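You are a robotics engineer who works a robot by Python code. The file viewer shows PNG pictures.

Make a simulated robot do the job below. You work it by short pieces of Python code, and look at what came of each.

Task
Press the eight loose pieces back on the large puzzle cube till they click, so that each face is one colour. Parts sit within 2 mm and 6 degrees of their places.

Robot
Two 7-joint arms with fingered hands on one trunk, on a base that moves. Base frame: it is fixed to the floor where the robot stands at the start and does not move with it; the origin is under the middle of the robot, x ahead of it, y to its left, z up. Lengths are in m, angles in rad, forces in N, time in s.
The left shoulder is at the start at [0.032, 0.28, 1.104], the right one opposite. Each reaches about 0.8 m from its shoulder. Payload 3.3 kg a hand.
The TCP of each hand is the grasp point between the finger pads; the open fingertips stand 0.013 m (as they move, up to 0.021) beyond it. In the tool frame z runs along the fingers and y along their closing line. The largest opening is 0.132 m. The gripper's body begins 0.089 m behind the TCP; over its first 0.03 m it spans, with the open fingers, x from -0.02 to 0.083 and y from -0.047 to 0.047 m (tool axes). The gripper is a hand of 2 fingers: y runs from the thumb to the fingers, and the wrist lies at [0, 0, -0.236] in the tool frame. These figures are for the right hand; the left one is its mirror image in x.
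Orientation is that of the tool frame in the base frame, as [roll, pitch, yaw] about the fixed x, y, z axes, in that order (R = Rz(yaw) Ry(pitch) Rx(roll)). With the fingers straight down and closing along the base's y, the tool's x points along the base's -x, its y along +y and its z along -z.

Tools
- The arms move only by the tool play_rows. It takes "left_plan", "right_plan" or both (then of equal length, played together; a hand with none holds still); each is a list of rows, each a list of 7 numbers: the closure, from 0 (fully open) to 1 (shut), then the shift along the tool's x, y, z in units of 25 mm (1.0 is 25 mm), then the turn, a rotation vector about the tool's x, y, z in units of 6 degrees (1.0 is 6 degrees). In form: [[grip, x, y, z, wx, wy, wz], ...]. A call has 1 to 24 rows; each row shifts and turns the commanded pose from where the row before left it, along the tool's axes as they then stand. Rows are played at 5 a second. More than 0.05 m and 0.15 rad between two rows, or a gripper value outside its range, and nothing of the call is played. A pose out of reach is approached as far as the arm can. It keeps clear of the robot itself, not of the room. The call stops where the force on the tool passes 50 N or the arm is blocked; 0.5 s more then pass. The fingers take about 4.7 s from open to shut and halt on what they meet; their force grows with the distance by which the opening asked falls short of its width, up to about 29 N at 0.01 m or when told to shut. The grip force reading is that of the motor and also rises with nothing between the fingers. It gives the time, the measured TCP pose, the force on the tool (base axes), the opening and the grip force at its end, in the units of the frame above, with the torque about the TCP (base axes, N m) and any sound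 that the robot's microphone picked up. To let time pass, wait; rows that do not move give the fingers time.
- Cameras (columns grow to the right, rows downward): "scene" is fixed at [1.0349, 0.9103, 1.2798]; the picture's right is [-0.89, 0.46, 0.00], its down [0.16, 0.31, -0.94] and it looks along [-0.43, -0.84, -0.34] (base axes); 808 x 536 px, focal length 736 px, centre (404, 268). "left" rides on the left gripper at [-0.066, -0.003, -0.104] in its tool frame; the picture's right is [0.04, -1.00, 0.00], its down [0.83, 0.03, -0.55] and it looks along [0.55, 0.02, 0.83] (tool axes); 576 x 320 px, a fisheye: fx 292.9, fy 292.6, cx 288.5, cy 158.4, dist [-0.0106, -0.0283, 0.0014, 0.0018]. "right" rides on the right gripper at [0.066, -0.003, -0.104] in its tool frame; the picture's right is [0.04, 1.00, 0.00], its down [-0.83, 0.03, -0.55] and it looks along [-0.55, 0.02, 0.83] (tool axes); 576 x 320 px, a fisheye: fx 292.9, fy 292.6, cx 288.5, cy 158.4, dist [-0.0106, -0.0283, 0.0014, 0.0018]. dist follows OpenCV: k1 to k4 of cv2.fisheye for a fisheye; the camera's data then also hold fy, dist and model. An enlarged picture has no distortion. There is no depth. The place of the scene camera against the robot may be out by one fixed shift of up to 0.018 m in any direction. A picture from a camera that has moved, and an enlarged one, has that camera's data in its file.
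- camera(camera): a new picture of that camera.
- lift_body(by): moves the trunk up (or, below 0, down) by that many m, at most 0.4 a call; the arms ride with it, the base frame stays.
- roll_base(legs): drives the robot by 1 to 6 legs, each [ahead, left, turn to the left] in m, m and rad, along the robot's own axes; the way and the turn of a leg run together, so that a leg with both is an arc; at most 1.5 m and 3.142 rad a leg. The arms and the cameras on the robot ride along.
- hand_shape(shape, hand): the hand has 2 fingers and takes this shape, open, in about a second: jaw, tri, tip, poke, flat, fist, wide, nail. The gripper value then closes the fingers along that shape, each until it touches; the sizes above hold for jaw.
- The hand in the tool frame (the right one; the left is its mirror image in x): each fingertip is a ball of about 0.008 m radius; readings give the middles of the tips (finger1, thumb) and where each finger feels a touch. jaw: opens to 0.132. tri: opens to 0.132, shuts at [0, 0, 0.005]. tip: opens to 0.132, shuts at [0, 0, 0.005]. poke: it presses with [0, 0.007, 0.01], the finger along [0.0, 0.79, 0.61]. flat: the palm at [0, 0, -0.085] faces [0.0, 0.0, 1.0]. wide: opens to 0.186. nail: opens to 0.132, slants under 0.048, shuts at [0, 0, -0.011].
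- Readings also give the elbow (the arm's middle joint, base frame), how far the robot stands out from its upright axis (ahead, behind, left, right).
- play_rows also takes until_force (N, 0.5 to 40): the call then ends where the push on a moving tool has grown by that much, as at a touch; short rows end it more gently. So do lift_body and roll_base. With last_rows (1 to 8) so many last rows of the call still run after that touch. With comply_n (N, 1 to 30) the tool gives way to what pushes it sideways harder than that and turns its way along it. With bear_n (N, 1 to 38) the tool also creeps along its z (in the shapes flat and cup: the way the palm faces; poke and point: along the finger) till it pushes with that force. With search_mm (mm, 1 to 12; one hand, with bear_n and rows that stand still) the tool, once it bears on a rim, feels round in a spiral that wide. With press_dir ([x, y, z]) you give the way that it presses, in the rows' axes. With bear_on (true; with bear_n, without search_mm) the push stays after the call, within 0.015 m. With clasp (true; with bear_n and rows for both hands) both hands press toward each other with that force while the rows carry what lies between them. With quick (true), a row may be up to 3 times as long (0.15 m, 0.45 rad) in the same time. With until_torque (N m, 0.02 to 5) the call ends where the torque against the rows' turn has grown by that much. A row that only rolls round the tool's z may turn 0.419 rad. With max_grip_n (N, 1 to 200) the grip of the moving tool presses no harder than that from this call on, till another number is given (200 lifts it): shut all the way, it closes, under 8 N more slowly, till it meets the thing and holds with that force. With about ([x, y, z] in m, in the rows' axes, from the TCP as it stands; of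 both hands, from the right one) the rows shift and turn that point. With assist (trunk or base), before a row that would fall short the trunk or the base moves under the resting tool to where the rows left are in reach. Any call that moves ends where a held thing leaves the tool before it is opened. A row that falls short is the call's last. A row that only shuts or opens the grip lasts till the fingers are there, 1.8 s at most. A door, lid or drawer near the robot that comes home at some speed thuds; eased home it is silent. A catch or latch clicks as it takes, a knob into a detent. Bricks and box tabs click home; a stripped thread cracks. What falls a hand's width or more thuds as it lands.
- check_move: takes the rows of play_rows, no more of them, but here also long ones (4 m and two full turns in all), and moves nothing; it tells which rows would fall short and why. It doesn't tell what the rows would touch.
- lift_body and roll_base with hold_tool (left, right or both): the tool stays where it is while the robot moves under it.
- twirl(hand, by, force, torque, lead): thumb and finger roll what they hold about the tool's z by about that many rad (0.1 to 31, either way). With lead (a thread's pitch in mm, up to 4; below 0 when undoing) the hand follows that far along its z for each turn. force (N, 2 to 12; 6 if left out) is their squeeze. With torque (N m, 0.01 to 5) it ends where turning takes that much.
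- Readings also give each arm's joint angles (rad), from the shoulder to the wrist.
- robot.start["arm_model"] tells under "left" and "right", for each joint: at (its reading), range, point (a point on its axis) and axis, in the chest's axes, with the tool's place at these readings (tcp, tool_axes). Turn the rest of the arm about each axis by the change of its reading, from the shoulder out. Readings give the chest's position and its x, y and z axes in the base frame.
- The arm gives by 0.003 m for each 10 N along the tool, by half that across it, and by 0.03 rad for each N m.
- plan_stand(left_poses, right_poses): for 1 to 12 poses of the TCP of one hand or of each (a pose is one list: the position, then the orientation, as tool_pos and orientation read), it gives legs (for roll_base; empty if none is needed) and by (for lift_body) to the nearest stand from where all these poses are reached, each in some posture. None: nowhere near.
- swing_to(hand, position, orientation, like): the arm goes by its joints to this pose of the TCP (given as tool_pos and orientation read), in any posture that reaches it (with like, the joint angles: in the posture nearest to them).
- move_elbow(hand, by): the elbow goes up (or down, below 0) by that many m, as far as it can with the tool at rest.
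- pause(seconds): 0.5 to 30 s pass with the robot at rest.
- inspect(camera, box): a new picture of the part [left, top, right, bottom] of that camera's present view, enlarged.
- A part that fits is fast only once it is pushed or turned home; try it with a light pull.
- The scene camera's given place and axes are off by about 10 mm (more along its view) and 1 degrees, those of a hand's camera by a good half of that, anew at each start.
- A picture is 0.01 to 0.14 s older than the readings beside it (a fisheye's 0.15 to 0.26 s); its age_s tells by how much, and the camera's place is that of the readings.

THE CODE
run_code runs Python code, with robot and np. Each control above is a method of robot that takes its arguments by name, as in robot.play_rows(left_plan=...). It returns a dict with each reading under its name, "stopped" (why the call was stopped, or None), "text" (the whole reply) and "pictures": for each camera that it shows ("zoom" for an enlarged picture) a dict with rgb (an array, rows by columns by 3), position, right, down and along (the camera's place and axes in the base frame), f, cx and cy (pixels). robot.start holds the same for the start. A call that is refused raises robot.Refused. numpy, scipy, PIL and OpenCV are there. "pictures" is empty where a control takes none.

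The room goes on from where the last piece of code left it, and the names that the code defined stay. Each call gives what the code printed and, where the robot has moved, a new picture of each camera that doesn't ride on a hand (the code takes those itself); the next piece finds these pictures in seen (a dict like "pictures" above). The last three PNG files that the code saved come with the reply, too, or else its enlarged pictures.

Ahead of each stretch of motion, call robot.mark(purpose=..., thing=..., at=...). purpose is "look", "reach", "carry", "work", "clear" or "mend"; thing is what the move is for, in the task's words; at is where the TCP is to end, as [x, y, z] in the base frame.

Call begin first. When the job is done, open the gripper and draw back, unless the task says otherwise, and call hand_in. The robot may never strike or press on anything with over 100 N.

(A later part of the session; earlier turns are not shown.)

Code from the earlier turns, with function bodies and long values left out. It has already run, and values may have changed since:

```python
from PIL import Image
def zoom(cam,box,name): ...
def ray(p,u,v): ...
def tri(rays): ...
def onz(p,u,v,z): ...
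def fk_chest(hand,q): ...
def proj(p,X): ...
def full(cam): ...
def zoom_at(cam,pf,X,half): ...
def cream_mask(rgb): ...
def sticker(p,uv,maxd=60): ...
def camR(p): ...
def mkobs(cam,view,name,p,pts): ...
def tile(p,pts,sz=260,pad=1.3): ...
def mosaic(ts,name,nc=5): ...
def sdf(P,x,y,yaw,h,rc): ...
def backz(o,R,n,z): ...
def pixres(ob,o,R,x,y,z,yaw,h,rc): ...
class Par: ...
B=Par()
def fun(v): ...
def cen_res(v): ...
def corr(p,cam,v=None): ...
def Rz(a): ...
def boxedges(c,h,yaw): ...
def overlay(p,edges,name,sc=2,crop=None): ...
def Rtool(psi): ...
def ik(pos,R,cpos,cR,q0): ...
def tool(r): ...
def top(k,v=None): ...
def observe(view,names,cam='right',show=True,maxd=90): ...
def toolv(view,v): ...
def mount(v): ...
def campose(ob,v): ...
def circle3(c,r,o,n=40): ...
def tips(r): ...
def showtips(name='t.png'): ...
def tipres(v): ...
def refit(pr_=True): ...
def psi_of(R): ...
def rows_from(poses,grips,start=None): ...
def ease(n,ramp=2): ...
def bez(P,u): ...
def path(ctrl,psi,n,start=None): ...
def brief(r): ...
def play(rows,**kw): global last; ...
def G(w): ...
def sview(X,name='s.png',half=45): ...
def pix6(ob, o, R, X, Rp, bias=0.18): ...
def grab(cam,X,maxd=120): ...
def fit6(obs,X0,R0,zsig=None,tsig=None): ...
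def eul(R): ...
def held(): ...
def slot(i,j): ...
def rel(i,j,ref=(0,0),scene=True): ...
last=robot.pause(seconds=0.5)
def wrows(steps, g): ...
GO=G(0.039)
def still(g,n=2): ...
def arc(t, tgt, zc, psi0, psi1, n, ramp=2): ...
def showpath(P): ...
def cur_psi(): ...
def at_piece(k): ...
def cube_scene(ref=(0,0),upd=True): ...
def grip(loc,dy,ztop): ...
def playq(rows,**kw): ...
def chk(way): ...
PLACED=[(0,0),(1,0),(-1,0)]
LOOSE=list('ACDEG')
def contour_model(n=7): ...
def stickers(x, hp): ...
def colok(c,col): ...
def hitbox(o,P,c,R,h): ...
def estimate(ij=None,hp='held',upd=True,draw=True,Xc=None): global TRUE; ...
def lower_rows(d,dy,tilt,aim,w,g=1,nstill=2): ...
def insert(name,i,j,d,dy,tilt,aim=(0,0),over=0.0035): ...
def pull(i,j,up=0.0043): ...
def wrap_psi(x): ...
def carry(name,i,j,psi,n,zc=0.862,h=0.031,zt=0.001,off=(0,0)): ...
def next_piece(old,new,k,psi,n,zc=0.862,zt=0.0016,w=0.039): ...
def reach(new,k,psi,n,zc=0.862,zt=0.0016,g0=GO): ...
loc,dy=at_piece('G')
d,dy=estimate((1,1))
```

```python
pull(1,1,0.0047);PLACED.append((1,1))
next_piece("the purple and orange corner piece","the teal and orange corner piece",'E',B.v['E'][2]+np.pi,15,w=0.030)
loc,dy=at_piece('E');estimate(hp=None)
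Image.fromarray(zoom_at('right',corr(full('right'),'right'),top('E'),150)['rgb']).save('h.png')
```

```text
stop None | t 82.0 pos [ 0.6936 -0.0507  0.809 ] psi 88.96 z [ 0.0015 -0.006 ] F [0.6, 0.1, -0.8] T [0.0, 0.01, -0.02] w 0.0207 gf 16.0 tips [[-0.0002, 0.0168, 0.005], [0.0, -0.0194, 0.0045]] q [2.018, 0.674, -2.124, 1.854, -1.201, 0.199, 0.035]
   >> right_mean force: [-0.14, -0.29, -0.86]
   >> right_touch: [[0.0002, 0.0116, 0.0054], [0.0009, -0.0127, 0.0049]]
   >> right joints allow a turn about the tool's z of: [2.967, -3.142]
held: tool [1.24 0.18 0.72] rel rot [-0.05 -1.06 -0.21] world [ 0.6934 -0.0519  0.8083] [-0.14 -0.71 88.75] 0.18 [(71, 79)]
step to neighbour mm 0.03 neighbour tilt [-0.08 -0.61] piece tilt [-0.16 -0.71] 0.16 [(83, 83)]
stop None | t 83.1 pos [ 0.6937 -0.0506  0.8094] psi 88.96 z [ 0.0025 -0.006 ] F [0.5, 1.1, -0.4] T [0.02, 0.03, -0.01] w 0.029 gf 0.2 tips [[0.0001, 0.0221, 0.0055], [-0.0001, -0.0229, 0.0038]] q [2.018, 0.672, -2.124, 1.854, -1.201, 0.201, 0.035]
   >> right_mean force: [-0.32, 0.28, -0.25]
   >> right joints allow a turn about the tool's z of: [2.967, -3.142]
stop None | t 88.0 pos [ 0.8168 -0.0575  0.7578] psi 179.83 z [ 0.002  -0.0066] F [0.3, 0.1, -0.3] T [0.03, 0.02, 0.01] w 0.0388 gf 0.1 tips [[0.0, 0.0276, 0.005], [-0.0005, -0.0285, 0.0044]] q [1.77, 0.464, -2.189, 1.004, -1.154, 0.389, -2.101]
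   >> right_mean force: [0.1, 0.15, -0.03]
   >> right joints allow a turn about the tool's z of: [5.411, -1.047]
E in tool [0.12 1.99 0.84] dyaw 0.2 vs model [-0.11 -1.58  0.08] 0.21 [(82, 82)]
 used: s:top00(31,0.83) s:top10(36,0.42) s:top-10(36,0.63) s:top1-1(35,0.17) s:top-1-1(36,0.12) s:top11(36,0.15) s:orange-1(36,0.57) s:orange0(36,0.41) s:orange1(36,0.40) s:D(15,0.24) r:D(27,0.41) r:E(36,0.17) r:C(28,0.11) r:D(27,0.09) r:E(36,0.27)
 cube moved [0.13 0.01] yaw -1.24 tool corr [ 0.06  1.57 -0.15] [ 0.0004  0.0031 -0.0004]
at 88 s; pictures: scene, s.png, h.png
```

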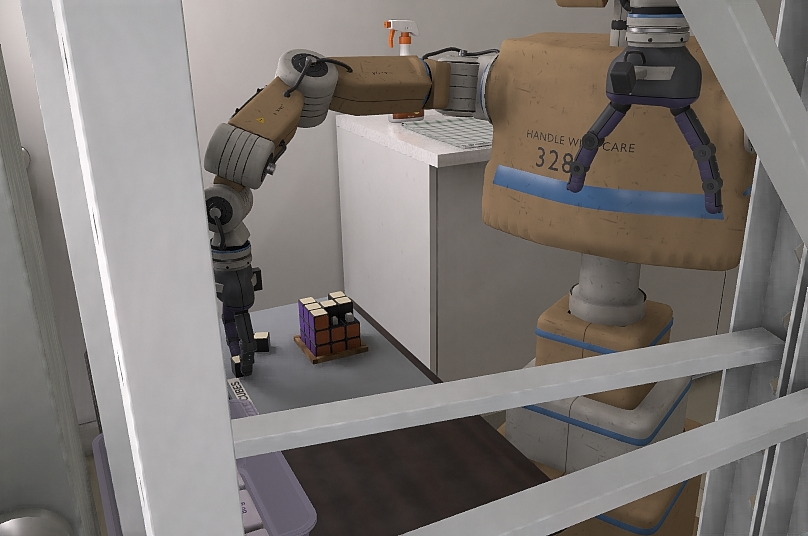

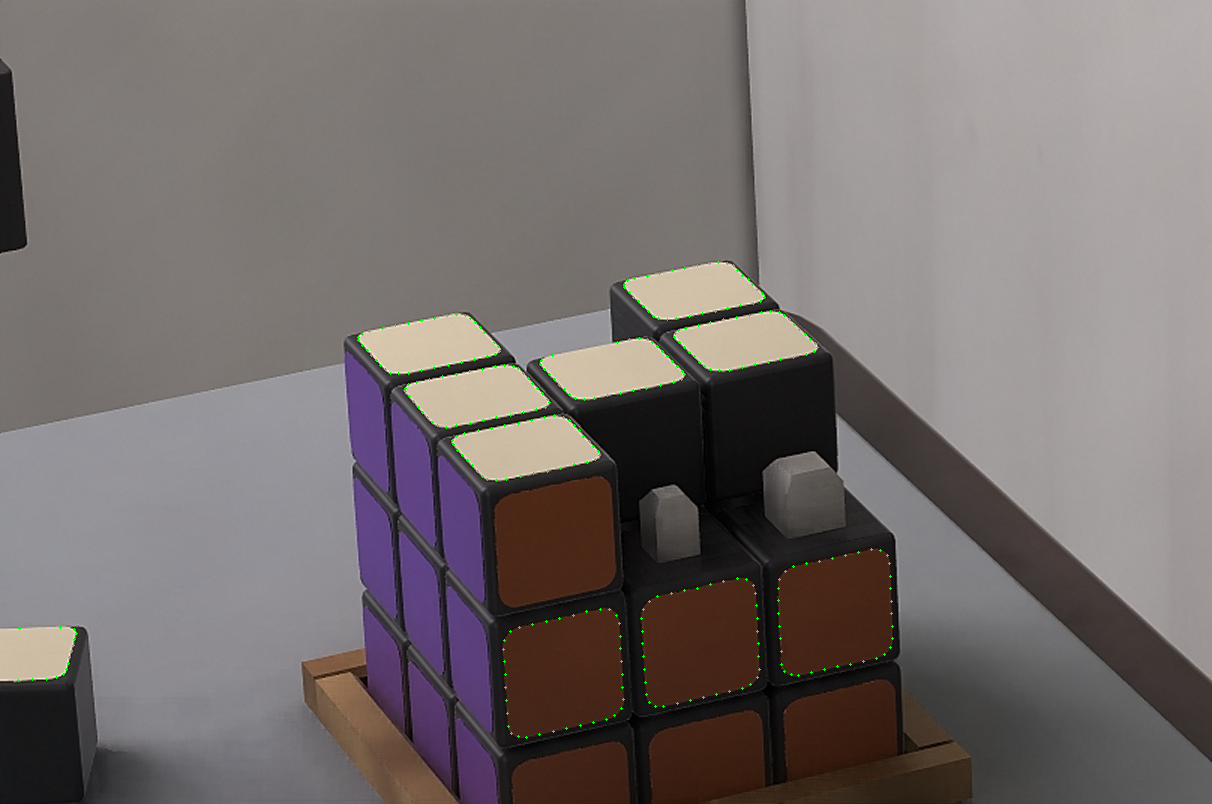

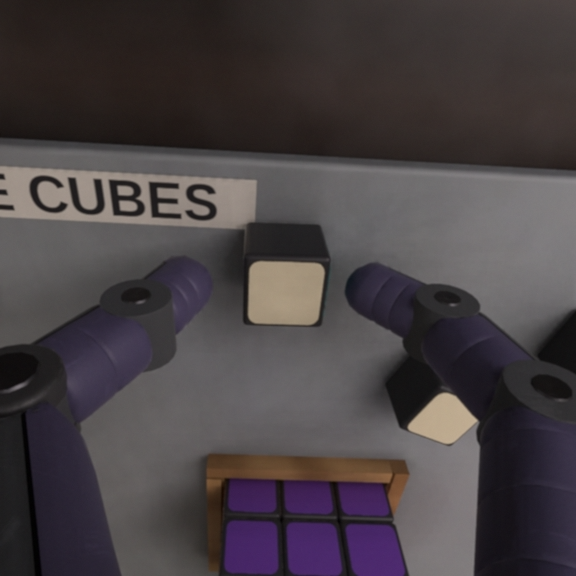

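```python
pc=corr(full('right'),'right');mosaic([zoom_at('right',pc,top(k),60)['rgb'] for k in 'CD'],'cd.png',2)
grip(loc,dy,0.0016);LOOSE.remove('E')
carry("the teal and orange corner piece",-1,1,B.v['O'][2]+0.5*np.pi,18,zc=0.866)
d,dy=estimate((-1,1))
```

```text
stop None | t 89.2 pos [ 0.8172 -0.0593  0.7596] psi 179.83 z [ 0.002  -0.0046] F [0.0, 0.0, 1.0] T [0.03, -0.02, -0.02] w 0.0208 gf 16.2 tips [[0.0001, 0.0171, 0.0053], [0.0005, -0.0187, 0.004]] q [1.772, 0.469, -2.189, 1.007, -1.154, 0.389, -2.103]
   >> right_mean force: [-0.01, -0.21, 0.15]
   >> right_touch: [[0.0005, 0.0119, 0.0052], [-0.0005, -0.0116, 0.0046]]
   >> right joints allow a turn about the tool's z of: [5.411, -1.047]
every row is in reach [1.     0.547  0.5321 0.7867 0.0439 0.0191 1.3233]
stop None | t 93.6 pos [ 0.6422 -0.0511  0.8378] psi 89.07 z [-0.0025  0.004 ] F [-0.3, -0.2, -0.9] T [0.0, 0.01, 0.0] w 0.0208 gf 16.0 tips [[0.0001, 0.0171, 0.0053], [0.0005, -0.0187, 0.004]] q [2.135, 0.698, -2.101, 2.108, -1.211, 0.23, 0.248]
   >> right_mean force: [-0.07, 0.1, -0.4]
   >> right_touch: [[0.0, 0.012, 0.005], [-0.0003, -0.0125, 0.0037]]
   >> right joints allow a turn about the tool's z of: [2.793, -3.316]
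held: tool [0.27 0.33 0.28] rel rot [ 0.01 -0.55  0.23] world [ 0.6419 -0.0514  0.8375] [ 0.16 -0.78 89.3 ] 0.2 [(70, 72)]
 used: s:top00(30,0.90) s:top10(36,0.48) s:top-10(14,0.67) s:top1-1(35,0.22) s:top-1-1(14,0.15) s:top11(36,0.12) s:orange-1(36,0.36) s:orange0(36,0.34) s:orange1(36,0.29) s:D(18,0.28) s:held(15,1.03) r:top00(36,0.19) r:top10(36,0.16) r:top-10(36,0.17) r:top1-1(36,0.36) r:top-1-1(36,0.30) r:top11(36,0.25) r:held(33,0.27) r:held(35,0.27)
 cube moved [-0.  -0.1] yaw -1.18 tool corr [-0.07 -0.82  0.49] [-0.004  -0.0003  0.0028]
 piece-slot mm [-1.43 -1.24 30.9 ] bottom [-1.63 -0.83] dyaw 0.83 tilt deg [ 0.47 -0.97]
at 94 s; pictures: scene, cd.png, s.png, h.png
```

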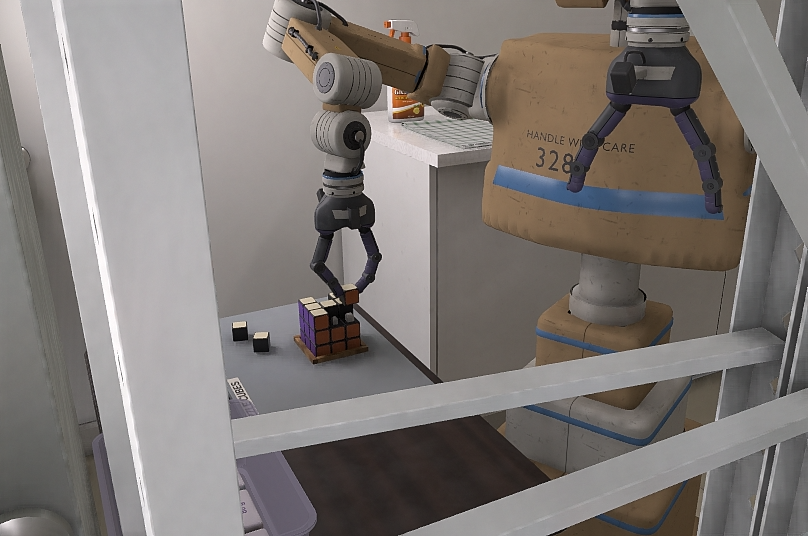

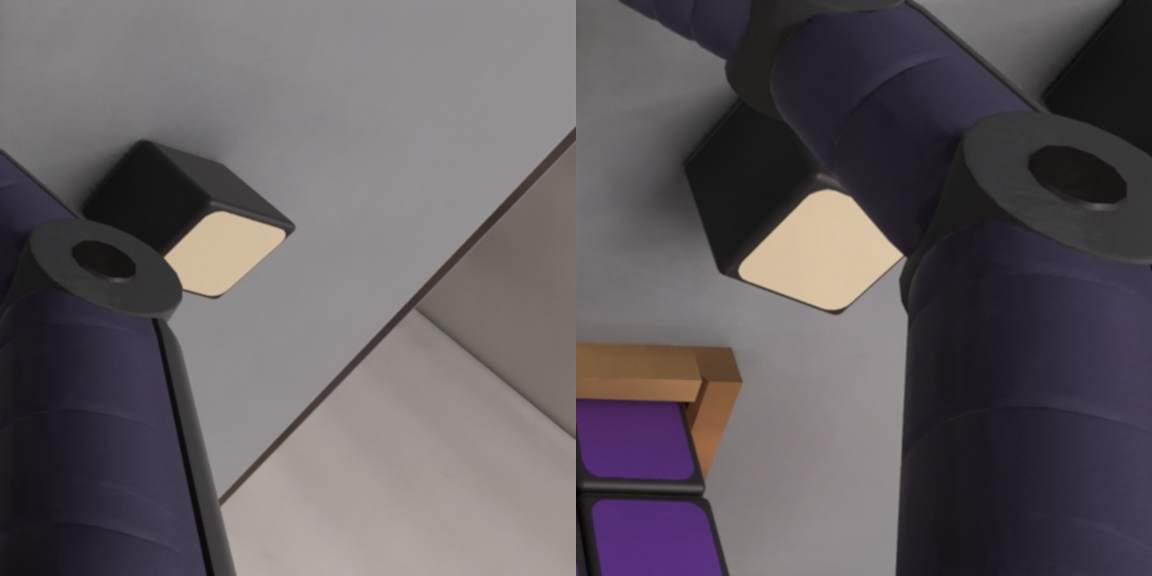

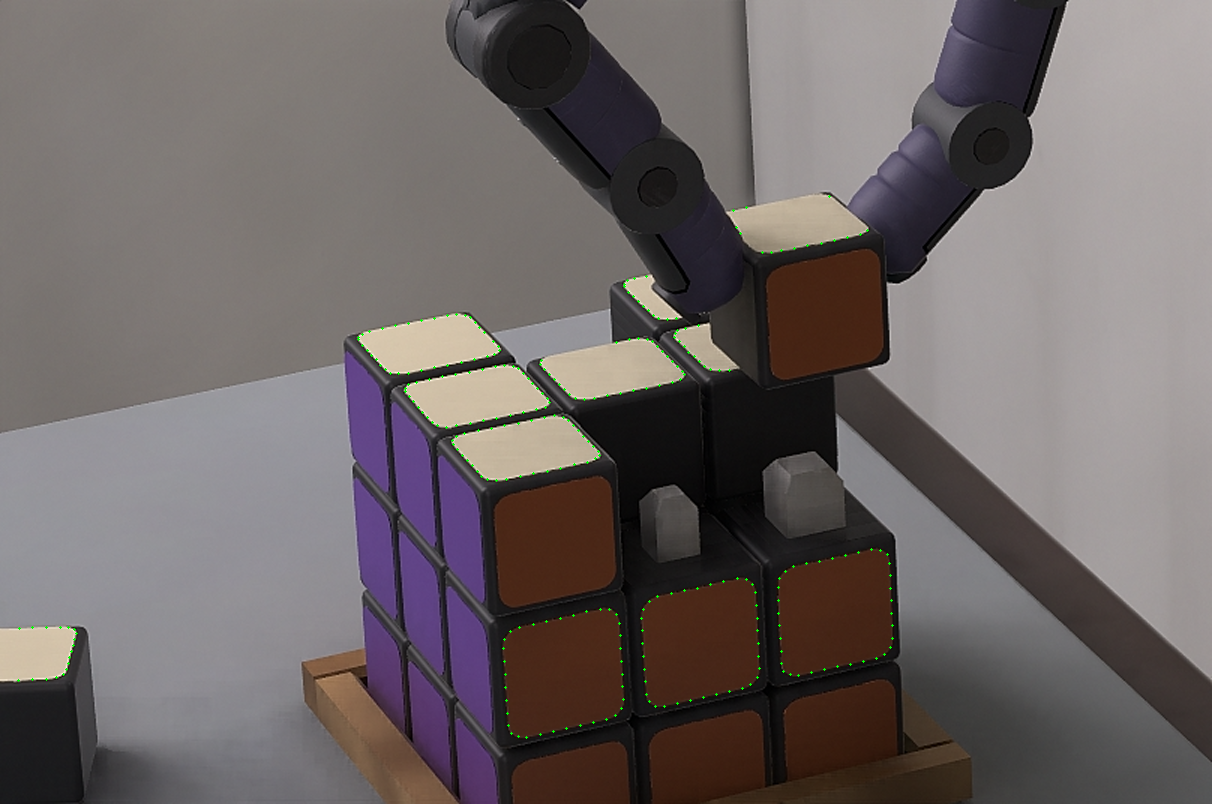

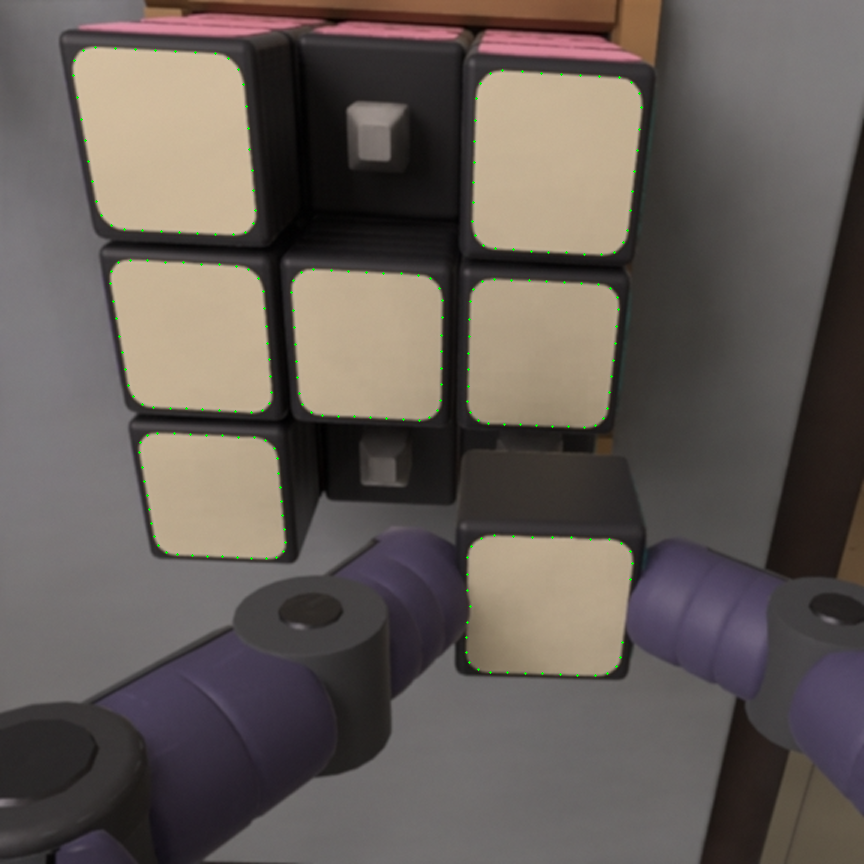

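```python
insert("the teal and orange corner piece",-1,1,d,dy,(0.4,-0.9),aim=(0,0.0003))
d,dy=estimate((-1,1))
```

```text
stop None | t 96.8 pos [ 0.6452 -0.0514  0.8075] psi 88.27 z [ 0.0043 -0.0111] F [0.9, 0.2, 6.7] T [-0.02, 0.04, -0.03] w 0.021 gf 16.5 tips [[0.0001, 0.0171, 0.0053], [0.0005, -0.0187, 0.004]] q [2.042, 0.674, -2.122, 2.08, -1.18, 0.14, 0.258]
   >> right_mean force: [-0.09, 0.34, 6.5]
   >> right_touch: [[-0.0006, 0.012, 0.005], [0.0001, -0.0121, 0.0034]]
   >> right joints allow a turn about the tool's z of: [2.793, -3.316]
   >> heard: snap
held: tool [ 0.34  0.57 -0.51] rel rot [ 0.21 -0.68  0.26] world [ 0.6446 -0.0517  0.808 ] [-0.05 -0.05 88.53] 0.13 [(71, 75)]
 used: s:top00(13,0.93) s:top10(35,0.57) s:top-10(23,0.75) s:top1-1(36,0.18) s:top-1-1(20,0.23) s:top11(36,0.12) s:orange-1(36,0.37) s:orange0(36,0.24) s:orange1(36,0.20) s:D(18,0.28) s:held(28,0.13) r:top00(36,0.17) r:top10(31,0.20) r:top-10(36,0.17) r:top1-1(17,0.48) r:top-1-1(33,0.44) r:top11(26,0.23) r:held(35,0.15) r:top00(6,0.28) r:top-10(16,0.18) r:held(36,0.14)
 cube moved [-0.03 -0.03] yaw -1.23 tool corr [-1.38  0.91 -1.21] [-0.0011  0.0014  0.0009]
 piece-slot mm [-0.02  0.01 -0.05] bottom [-0.03  0.07] dyaw -0.17 tilt deg [ 0.03 -0.16]
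at 97 s; pictures: scene, s.png, h.png
```

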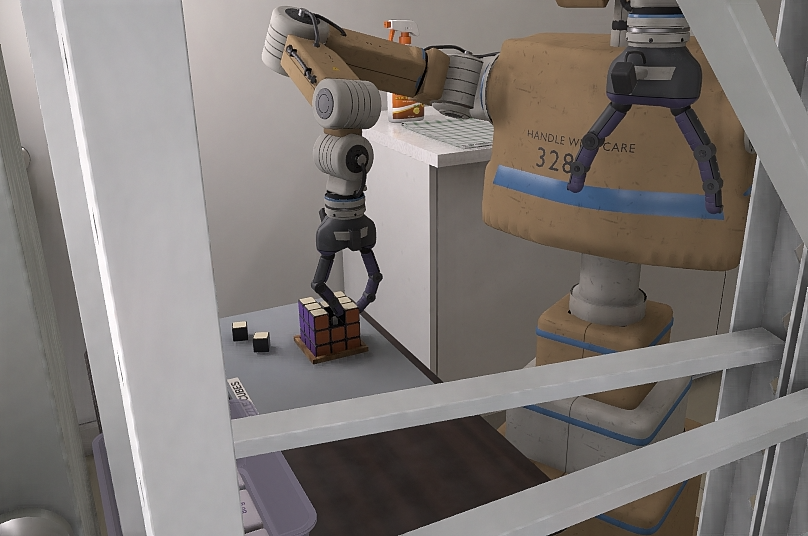

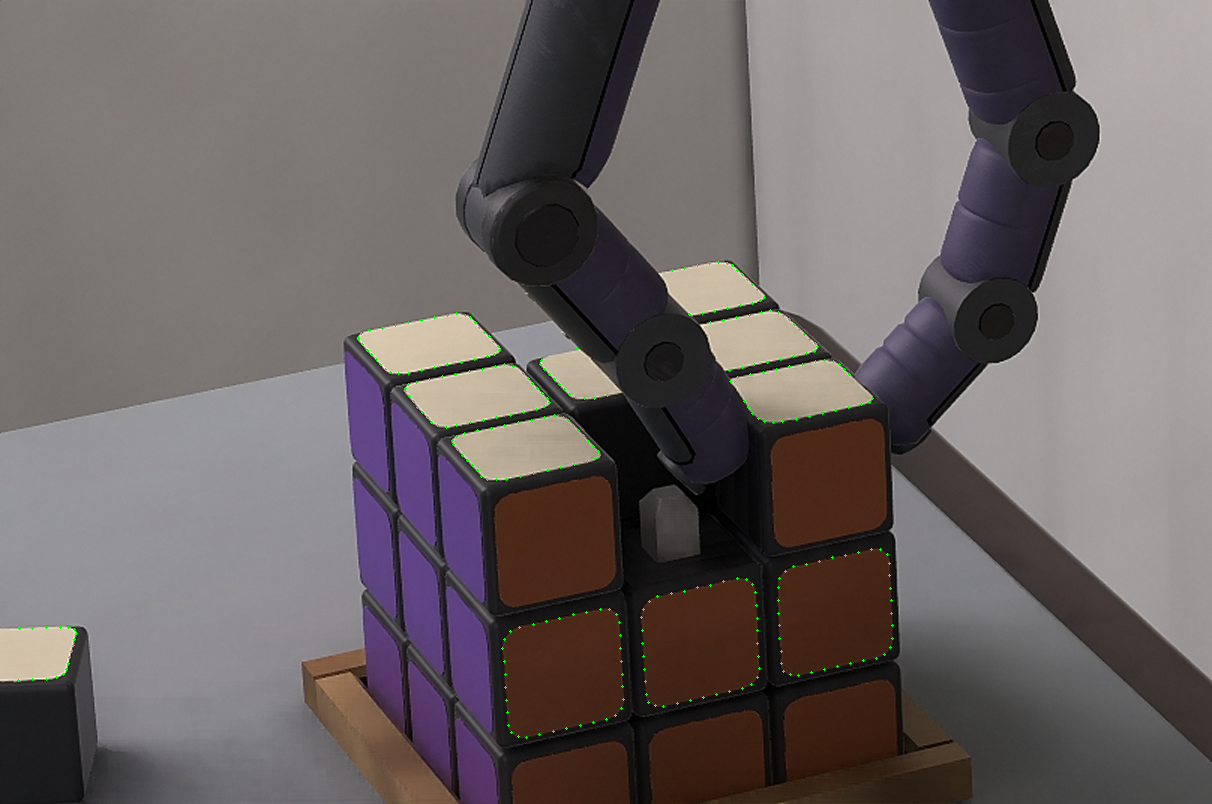

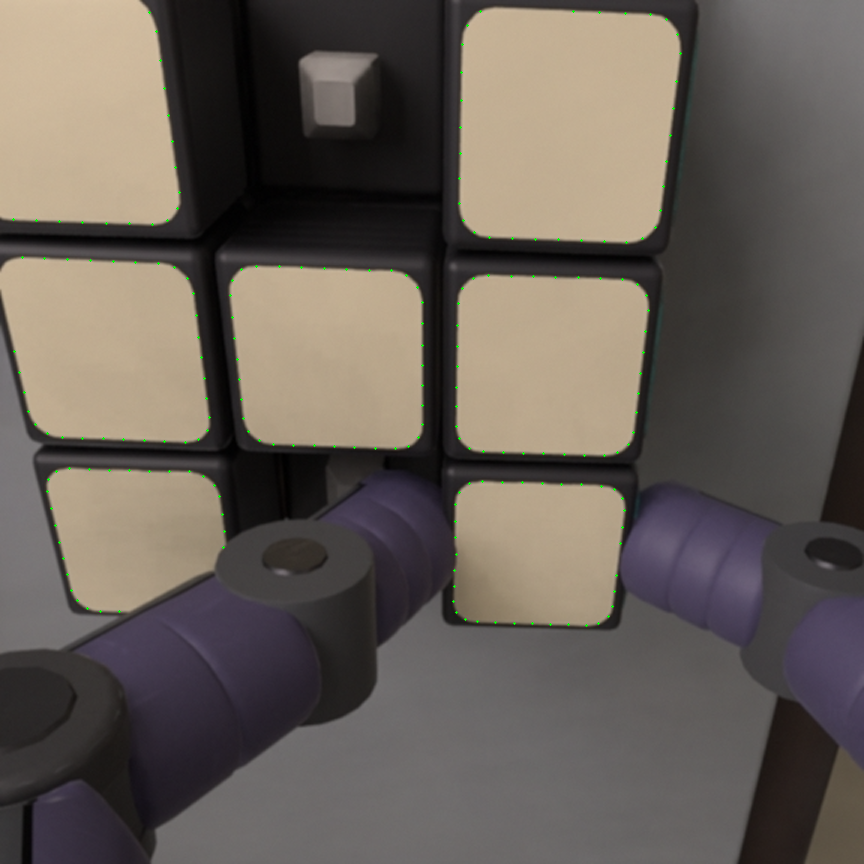

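```python
pull(-1,1,0.0045);PLACED.append((-1,1))
next_piece("the teal and orange corner piece","the pink edge piece",'C',B.v['C'][2]+np.pi/2,14,w=0.0285,zt=0.0025)
loc,dy=at_piece('C');estimate(hp=None)
Image.fromarray(zoom_at('right',corr(full('right'),'right'),top('C'),100)['rgb']).save('h.png')
```

```text
stop None | t 97.8 pos [ 0.643  -0.0509  0.8072] psi 88.27 z [ 0.0043 -0.0111] F [0.5, -0.3, 0.0] T [-0.02, -0.03, 0.01] w 0.0204 gf 16.2 tips [[0.0001, 0.0171, 0.0053], [0.0005, -0.0187, 0.004]] q [2.046, 0.675, -2.121, 2.082, -1.183, 0.143, 0.258]
   >> right_mean force: [-0.14, 0.71, -1.06]
   >> right_touch: [[0.0005, 0.0124, 0.005], [0.0008, -0.0123, 0.0038]]
   >> right joints allow a turn about the tool's z of: [2.793, -3.316]
held: tool [0.27 0.63 0.41] rel rot [ 0.16 -0.89  0.18] world [ 0.6424 -0.0512  0.8068] [-0.1  -0.26 88.45] 0.17 [(75, 77)]
step to neighbour mm -0.15 neighbour tilt [-0.13 -0.1 ] piece tilt [-0.11 -0.25] 0.17 [(83, 83)]
stop None | t 99.1 pos [ 0.643  -0.051   0.8075] psi 88.27 z [ 0.0043 -0.0111] F [0.1, 0.2, -0.6] T [-0.03, 0.01, 0.0] w 0.0278 gf 0.1 tips [[0.0005, 0.0221, 0.0048], [0.0, -0.0219, 0.0035]] q [2.047, 0.675, -2.121, 2.084, -1.183, 0.143, 0.26]
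   >> right_mean force: [-0.08, 0.29, -0.07]
   >> right joints allow a turn about the tool's z of: [2.793, -3.316]
stop None | t 102.4 pos [ 0.7853 -0.1754  0.7609] psi 73.66 z [-0.0003 -0.003 ] F [0.3, 0.4, -0.1] T [0.0, 0.0, 0.02] w 0.0387 gf 0.1 tips [[-0.0009, 0.028, 0.0057], [-0.0001, -0.0279, 0.0036]] q [1.878, 0.88, -2.197, 1.401, -1.168, 0.222, -0.314]
   >> right_mean force: [-0.21, 0.18, -0.08]
   >> right joints allow a turn about the tool's z of: [3.491, -2.793]
C in tool [0.07 1.11 4.11] dyaw 0.09 vs model [-1.68 -1.46 -0.11] 0.2 [(82, 82)]
 used: s:top00(30,0.58) s:top10(34,0.34) s:top-10(36,0.42) s:top1-1(24,0.32) s:top-1-1(34,0.15) s:top11(36,0.31) s:top-11(36,0.24) s:orange-1(36,0.76) s:orange0(36,0.62) s:orange1(36,0.49) s:D(13,0.25) r:top00(36,0.40) r:top10(29,0.09) r:top-10(36,0.44) r:top1-1(36,0.36) r:top-1-1(36,0.18) r:top11(18,0.33) r:top-11(35,0.23) r:pink-1(36,0.53) r:pink0(36,0.33) r:pink1(25,0.38) r:C(36,0.32) r:D(36,0.53) r:C(36,0.33) r:D(36,0.58)
 cube moved [0.18 0.2 ] yaw -1.32 tool corr [1.65 1.43 0.23] [ 0.0025 -0.0008  0.0014]
at 102 s; pictures: scene, s.png, h.png
```

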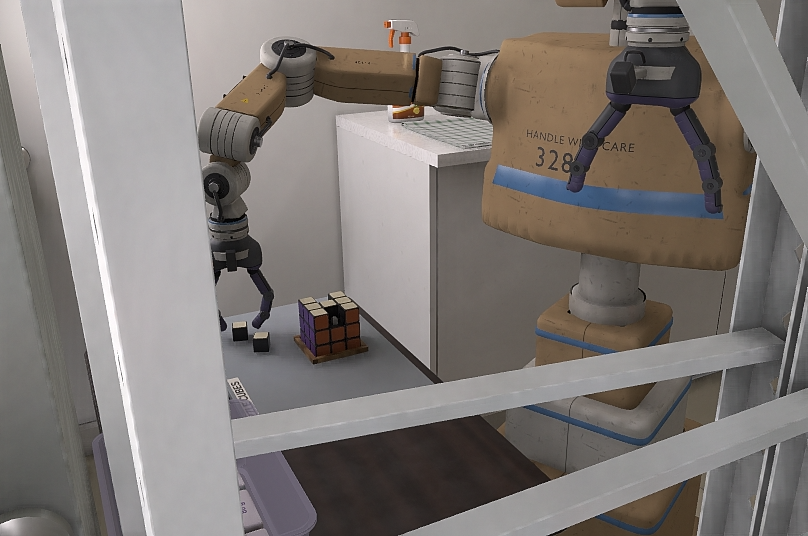

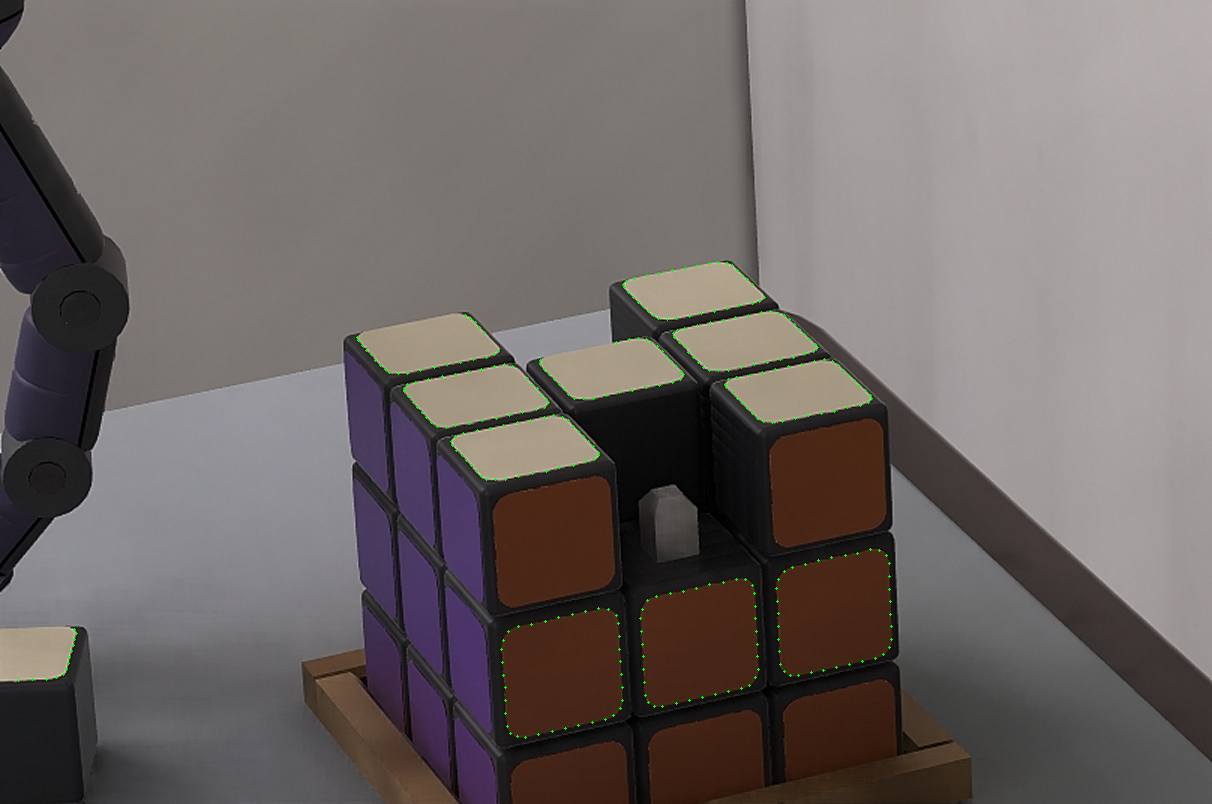

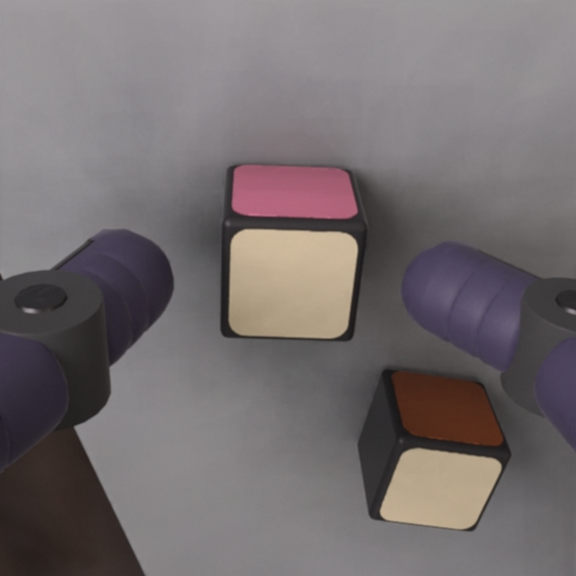

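```python
grip(loc,dy,0.0020);LOOSE.remove('C')
carry("the pink edge piece",0,-1,B.v['O'][2]+0.5*np.pi,15,zc=0.866,h=0.029,zt=0.0013,off=(0,-0.0012))
d,dy=estimate((0,-1))
```

```text
stop None | t 103.7 pos [ 0.786  -0.1761  0.7583] psi 73.66 z [-0.0018 -0.0005] F [0.2, -0.6, -0.1] T [-0.01, -0.01, -0.01] w 0.021 gf 16.0 tips [[-0.0002, 0.0157, 0.0045], [-0.0003, -0.0188, 0.0042]] q [1.874, 0.883, -2.197, 1.405, -1.164, 0.218, -0.312]
   >> right_mean force: [-0.19, 0.18, 0.19]
   >> right_touch: [[0.0002, 0.0108, 0.0042], [-0.0007, -0.0133, 0.0035]]
   >> right joints allow a turn about the tool's z of: [3.491, -2.793]
every row is in reach [1.     0.3094 0.651  0.7168 0.0152 0.0095 0.3252]
stop None | t 107.2 pos [ 0.6655 -0.1     0.8378] psi 88.67 z [ 0.0025 -0.0041] F [-0.2, 1.6, -0.7] T [0.0, 0.0, 0.0] w 0.0216 gf 16.1 tips [[-0.0002, 0.0157, 0.0045], [-0.0003, -0.0188, 0.0042]] q [2.168, 0.848, -2.161, 2.086, -1.258, 0.213, 0.073]
   >> right_mean force: [-0.17, 0.66, 0.07]
   >> right_touch: [[-0.0002, 0.0112, 0.0055], [-0.0001, -0.0126, 0.0036]]
   >> right joints allow a turn about the tool's z of: [2.967, -3.142]
held: tool [-0.88 -0.45  0.78] rel rot [ 1.06 -0.38  0.18] world [ 0.666  -0.0991  0.837 ] [ 0.91 -0.15 88.85] 0.17 [(68, 75)]
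 used: s:top00(26,0.65) s:top10(35,0.32) s:top-10(34,0.60) s:top1-1(32,0.38) s:top-1-1(23,0.23) s:top11(36,0.26) s:top-11(36,0.15) s:orange-1(36,0.72) s:orange0(36,0.49) s:orange1(36,0.32) s:D(18,0.28) s:held(24,0.34) r:top10(4,0.24) r:top-10(7,0.12) r:top1-1(25,0.10) r:top-1-1(20,0.10) r:top11(23,0.27) r:top-11(36,0.19) r:pink-1(36,0.20) r:pink0(36,0.15) r:pink1(36,0.13) r:held(31,0.23) r:top10(4,0.37) r:top-10(5,0.24) r:top1-1(5,0.39) r:top-1-1(6,0.54) r:top11(11,0.69) r:top-11(14,0.14) r:held(32,0.12) r:D(36,0.18)
 cube moved [ 0.04 -0.07] yaw -1.16 tool corr [ 1.62 -0.21 -1.28] [0.0043 0.0002 0.0039]
 piece-slot mm [ 0.15  1.83 29.  ] bottom [-0.16  2.  ] dyaw 0.12 tilt deg [ 0.7  -0.42]
at 107 s; pictures: scene, s.png, h.png
```

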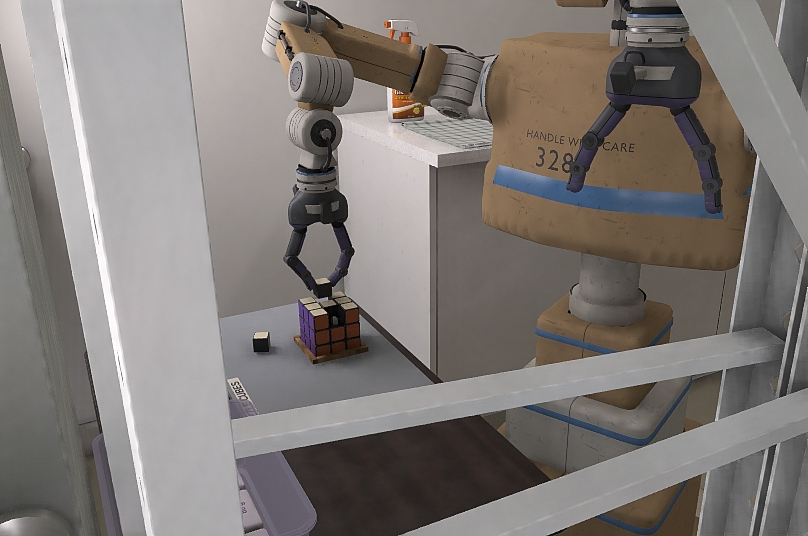

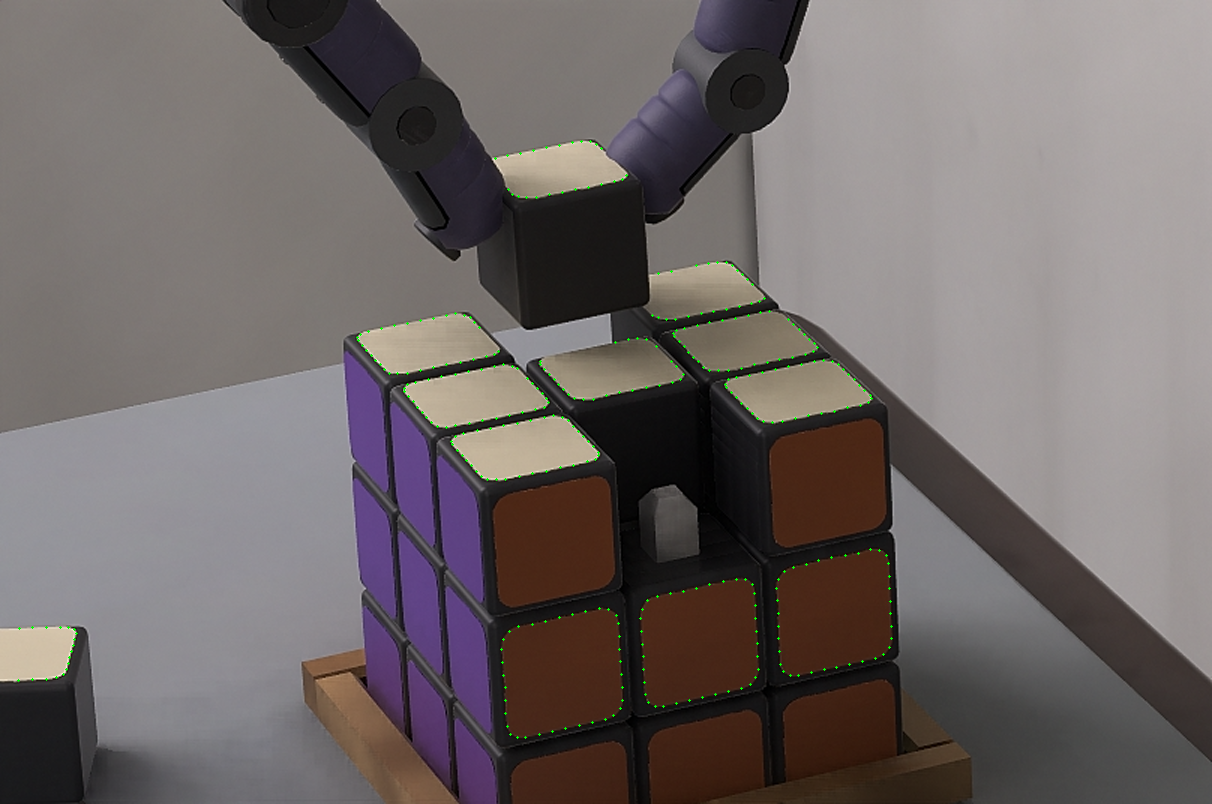

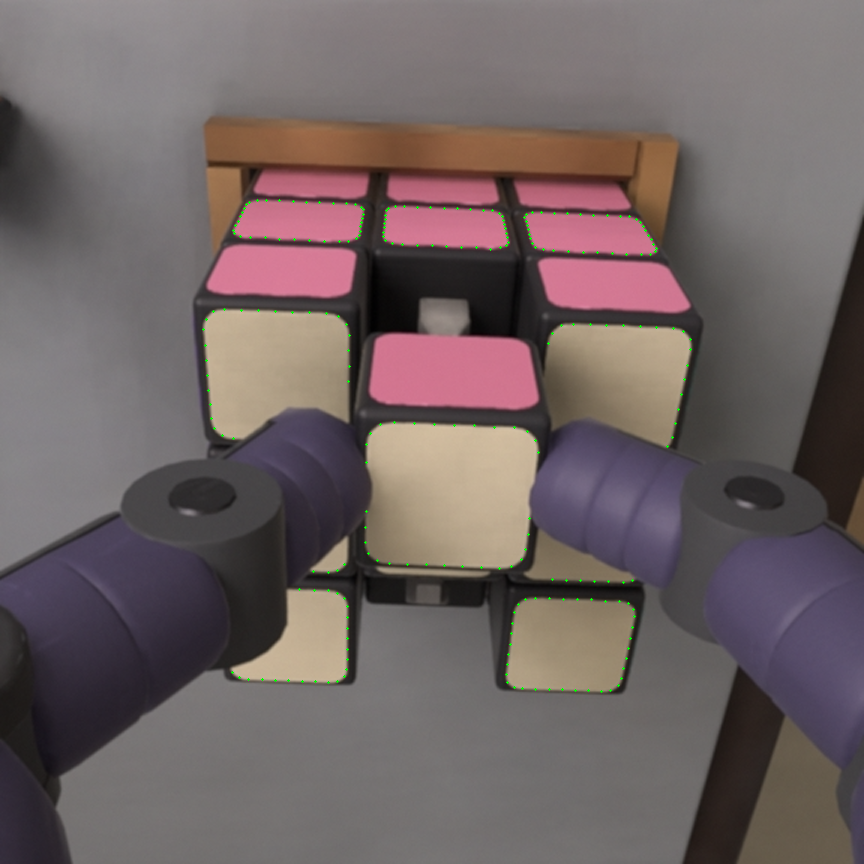

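```python
w=np.array([1,1.5,1.5,2,2.5,2.5,2.2,1.5]);w=w/w.sum()*(d[2]-0.0142)
play(lower_rows(d,dy,(0.7,-0.35),(0,-0.0002),w),until_force=4)
d,dy=estimate((0,-1))
```

```text
stop None | t 109.4 pos [ 0.667  -0.1031  0.8215] psi 88.62 z [ 0.0154 -0.0074] F [0.7, 0.2, -0.2] T [0.01, 0.02, -0.02] w 0.0216 gf 15.5 tips [[-0.0002, 0.0157, 0.0045], [-0.0003, -0.0188, 0.0042]] q [2.131, 0.852, -2.171, 2.091, -1.239, 0.161, 0.075]
   >> right_mean force: [0.09, 0.13, 0.29]
   >> right_touch: [[-0.0004, 0.0108, 0.0051], [-0.0002, -0.0131, 0.0042]]
   >> right joints allow a turn about the tool's z of: [2.967, -3.142]
held: tool [-0.85 -0.45  0.72] rel rot [ 0.89 -0.34  0.08] world [ 0.6675 -0.1023  0.8208] [-0.01  0.07 88.7 ] 0.15 [(68, 76)]
 used: s:top00(33,0.55) s:top10(36,0.34) s:top-10(36,0.59) s:top1-1(23,0.37) s:top-1-1(13,0.16) s:top11(36,0.27) s:top-11(36,0.14) s:orange-1(36,0.70) s:orange0(36,0.48) s:orange1(36,0.33) s:D(18,0.29) s:held(24,0.27) r:top00(19,0.17) r:top10(12,0.35) r:top-10(17,0.13) r:top1-1(18,0.13) r:top-1-1(15,0.13) r:top11(31,0.19) r:top-11(36,0.19) r:pink-1(36,0.23) r:pink0(36,0.15) r:pink1(36,0.16) r:held(31,0.17) r:top00(19,0.31) r:top10(12,0.63) r:top-10(11,0.14) r:top1-1(7,0.23) r:top-1-1(4,0.34) r:top11(5,0.62) r:held(32,0.15) r:D(36,0.12)
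 cube moved [ 0.01 -0.01] yaw -1.16 tool corr [0.3  0.66 0.47] [0.0026 0.0032 0.0054]
 piece-slot mm [ 0.38 -0.48 14.6 ] bottom [ 0.35 -0.47] dyaw 0.15 tilt deg [ 0.08 -0.01]
at 109 s; pictures: scene, s.png, h.png
```

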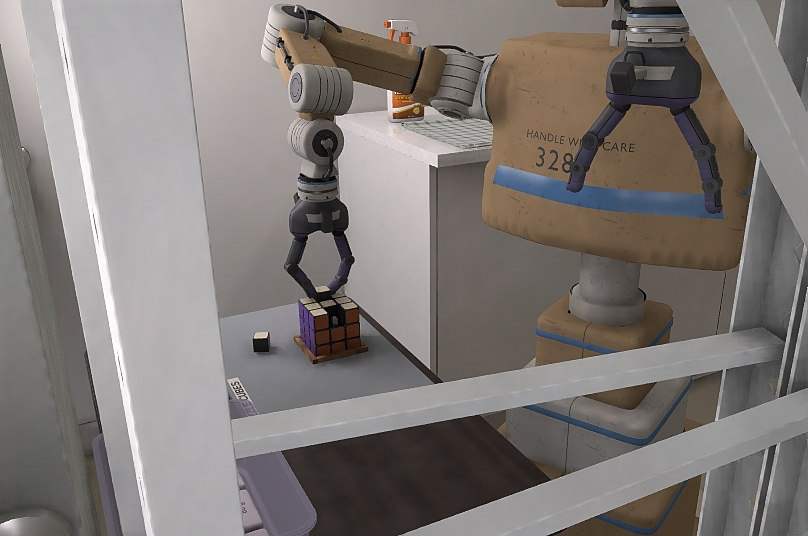

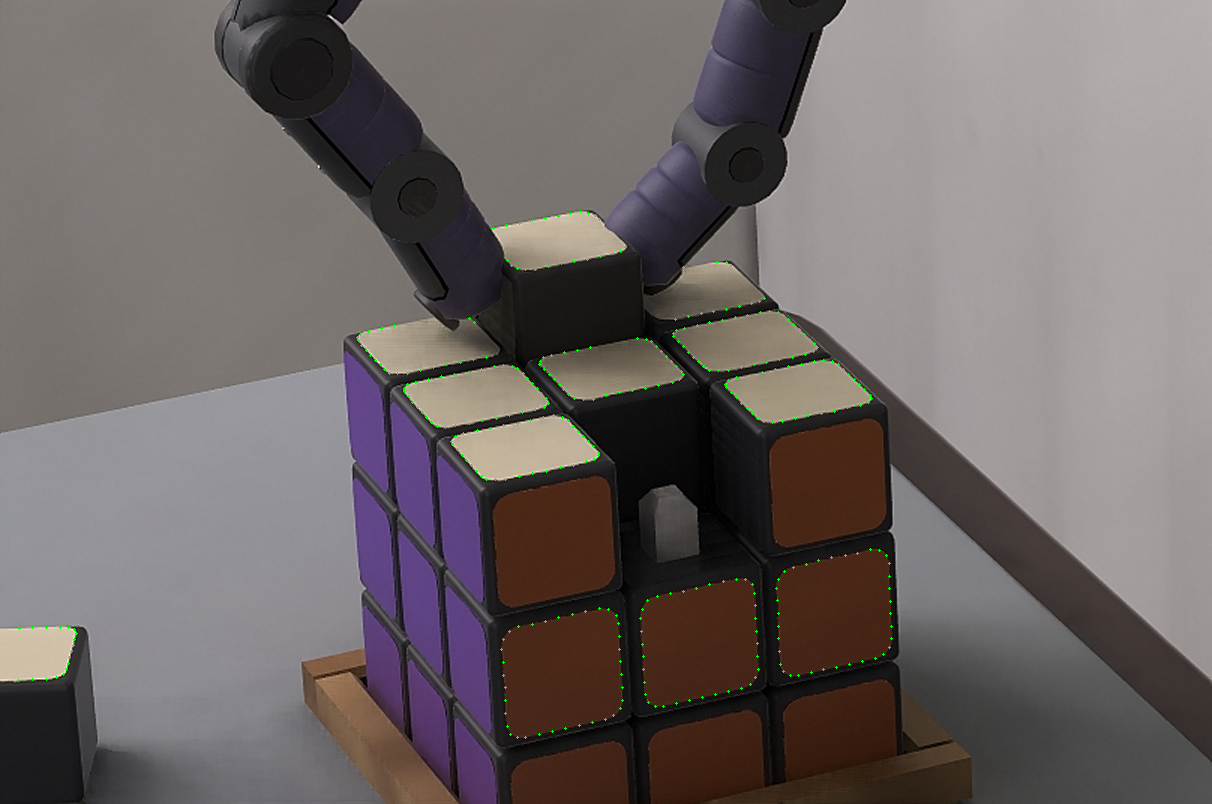

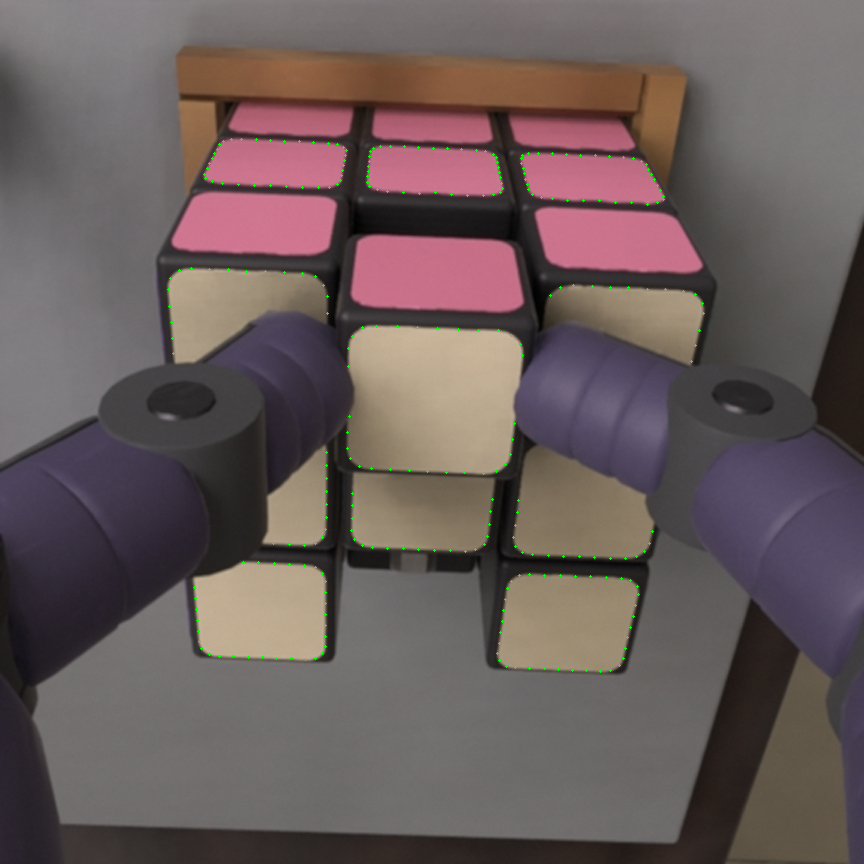

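```python
play(wrows([[-0.0003,0.0004,-0.0004],[0,0,0]],[1,G(0.028)]))
def seat(i,j):
    S=slot(i,j);ob,p,pts=grab('right',S+[0,0,0.004],100);best=None
    for h in (0.0,0.004,0.010):
        X,Rp,e,n=fit6([ob],S+[0,0,h],Rz(B.v['O'][2]))
        if best is None or n[0][0]>best[3][0][0]: best=(X,Rp,e,n)
    print('first guess',((best[0]-S)*1000).round(1),eul(best[1]),best[2:])
    return estimate((i,j),hp=best[:2])
d,dy=seat(0,-1)
```

```text
stop None | t 110.7 pos [ 0.667  -0.1018  0.8225] psi 88.62 z [ 0.0154 -0.0074] F [-0.3, 0.1, -0.3] T [0.02, 0.03, -0.01] w 0.0283 gf 0.1 tips [[0.0, 0.021, 0.0045], [-0.0001, -0.0218, 0.0041]] q [2.128, 0.85, -2.169, 2.093, -1.237, 0.159, 0.079]
   >> right joints allow a turn about the tool's z of: [2.967, -3.142]
first guess [-0.   0.1  2. ] [ 0.34 -0.   -1.3 ] (0.14, [(78, 78)])
 used: s:top00(36,0.53) s:top10(36,0.27) s:top-10(36,0.48) s:top1-1(26,0.33) s:top-1-1(18,0.41) s:top11(36,0.35) s:top-11(36,0.19) s:orange-1(36,0.76) s:orange0(36,0.56) s:orange1(36,0.41) s:D(18,0.29) s:held(36,0.19) r:top00(36,0.22) r:top10(16,0.32) r:top-10(26,0.22) r:top1-1(19,0.17) r:top-1-1(19,0.29) r:top11(33,0.16) r:top-11(36,0.25) r:pink-1(36,0.27) r:pink0(36,0.22) r:pink1(36,0.20) r:held(36,0.21) r:top00(22,0.61) r:top10(8,1.04) r:top-10(9,0.20) r:top1-1(8,0.18) r:top-1-1(11,0.14) r:pink-1(9,1.14) r:pink0(16,0.73) r:pink1(8,0.48) r:held(36,0.11) r:D(36,0.10)
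 cube moved [-0.01  0.07] yaw -1.2 tool corr [-0.21  0.   -0.96] [0.0025 0.0029 0.0054]
 piece-slot mm [-0.29  0.09  1.13] bottom [-0.34  0.32] dyaw 0.14 tilt deg [ 0.12 -0.53]
at 111 s; pictures: scene, s.png, h.png
```

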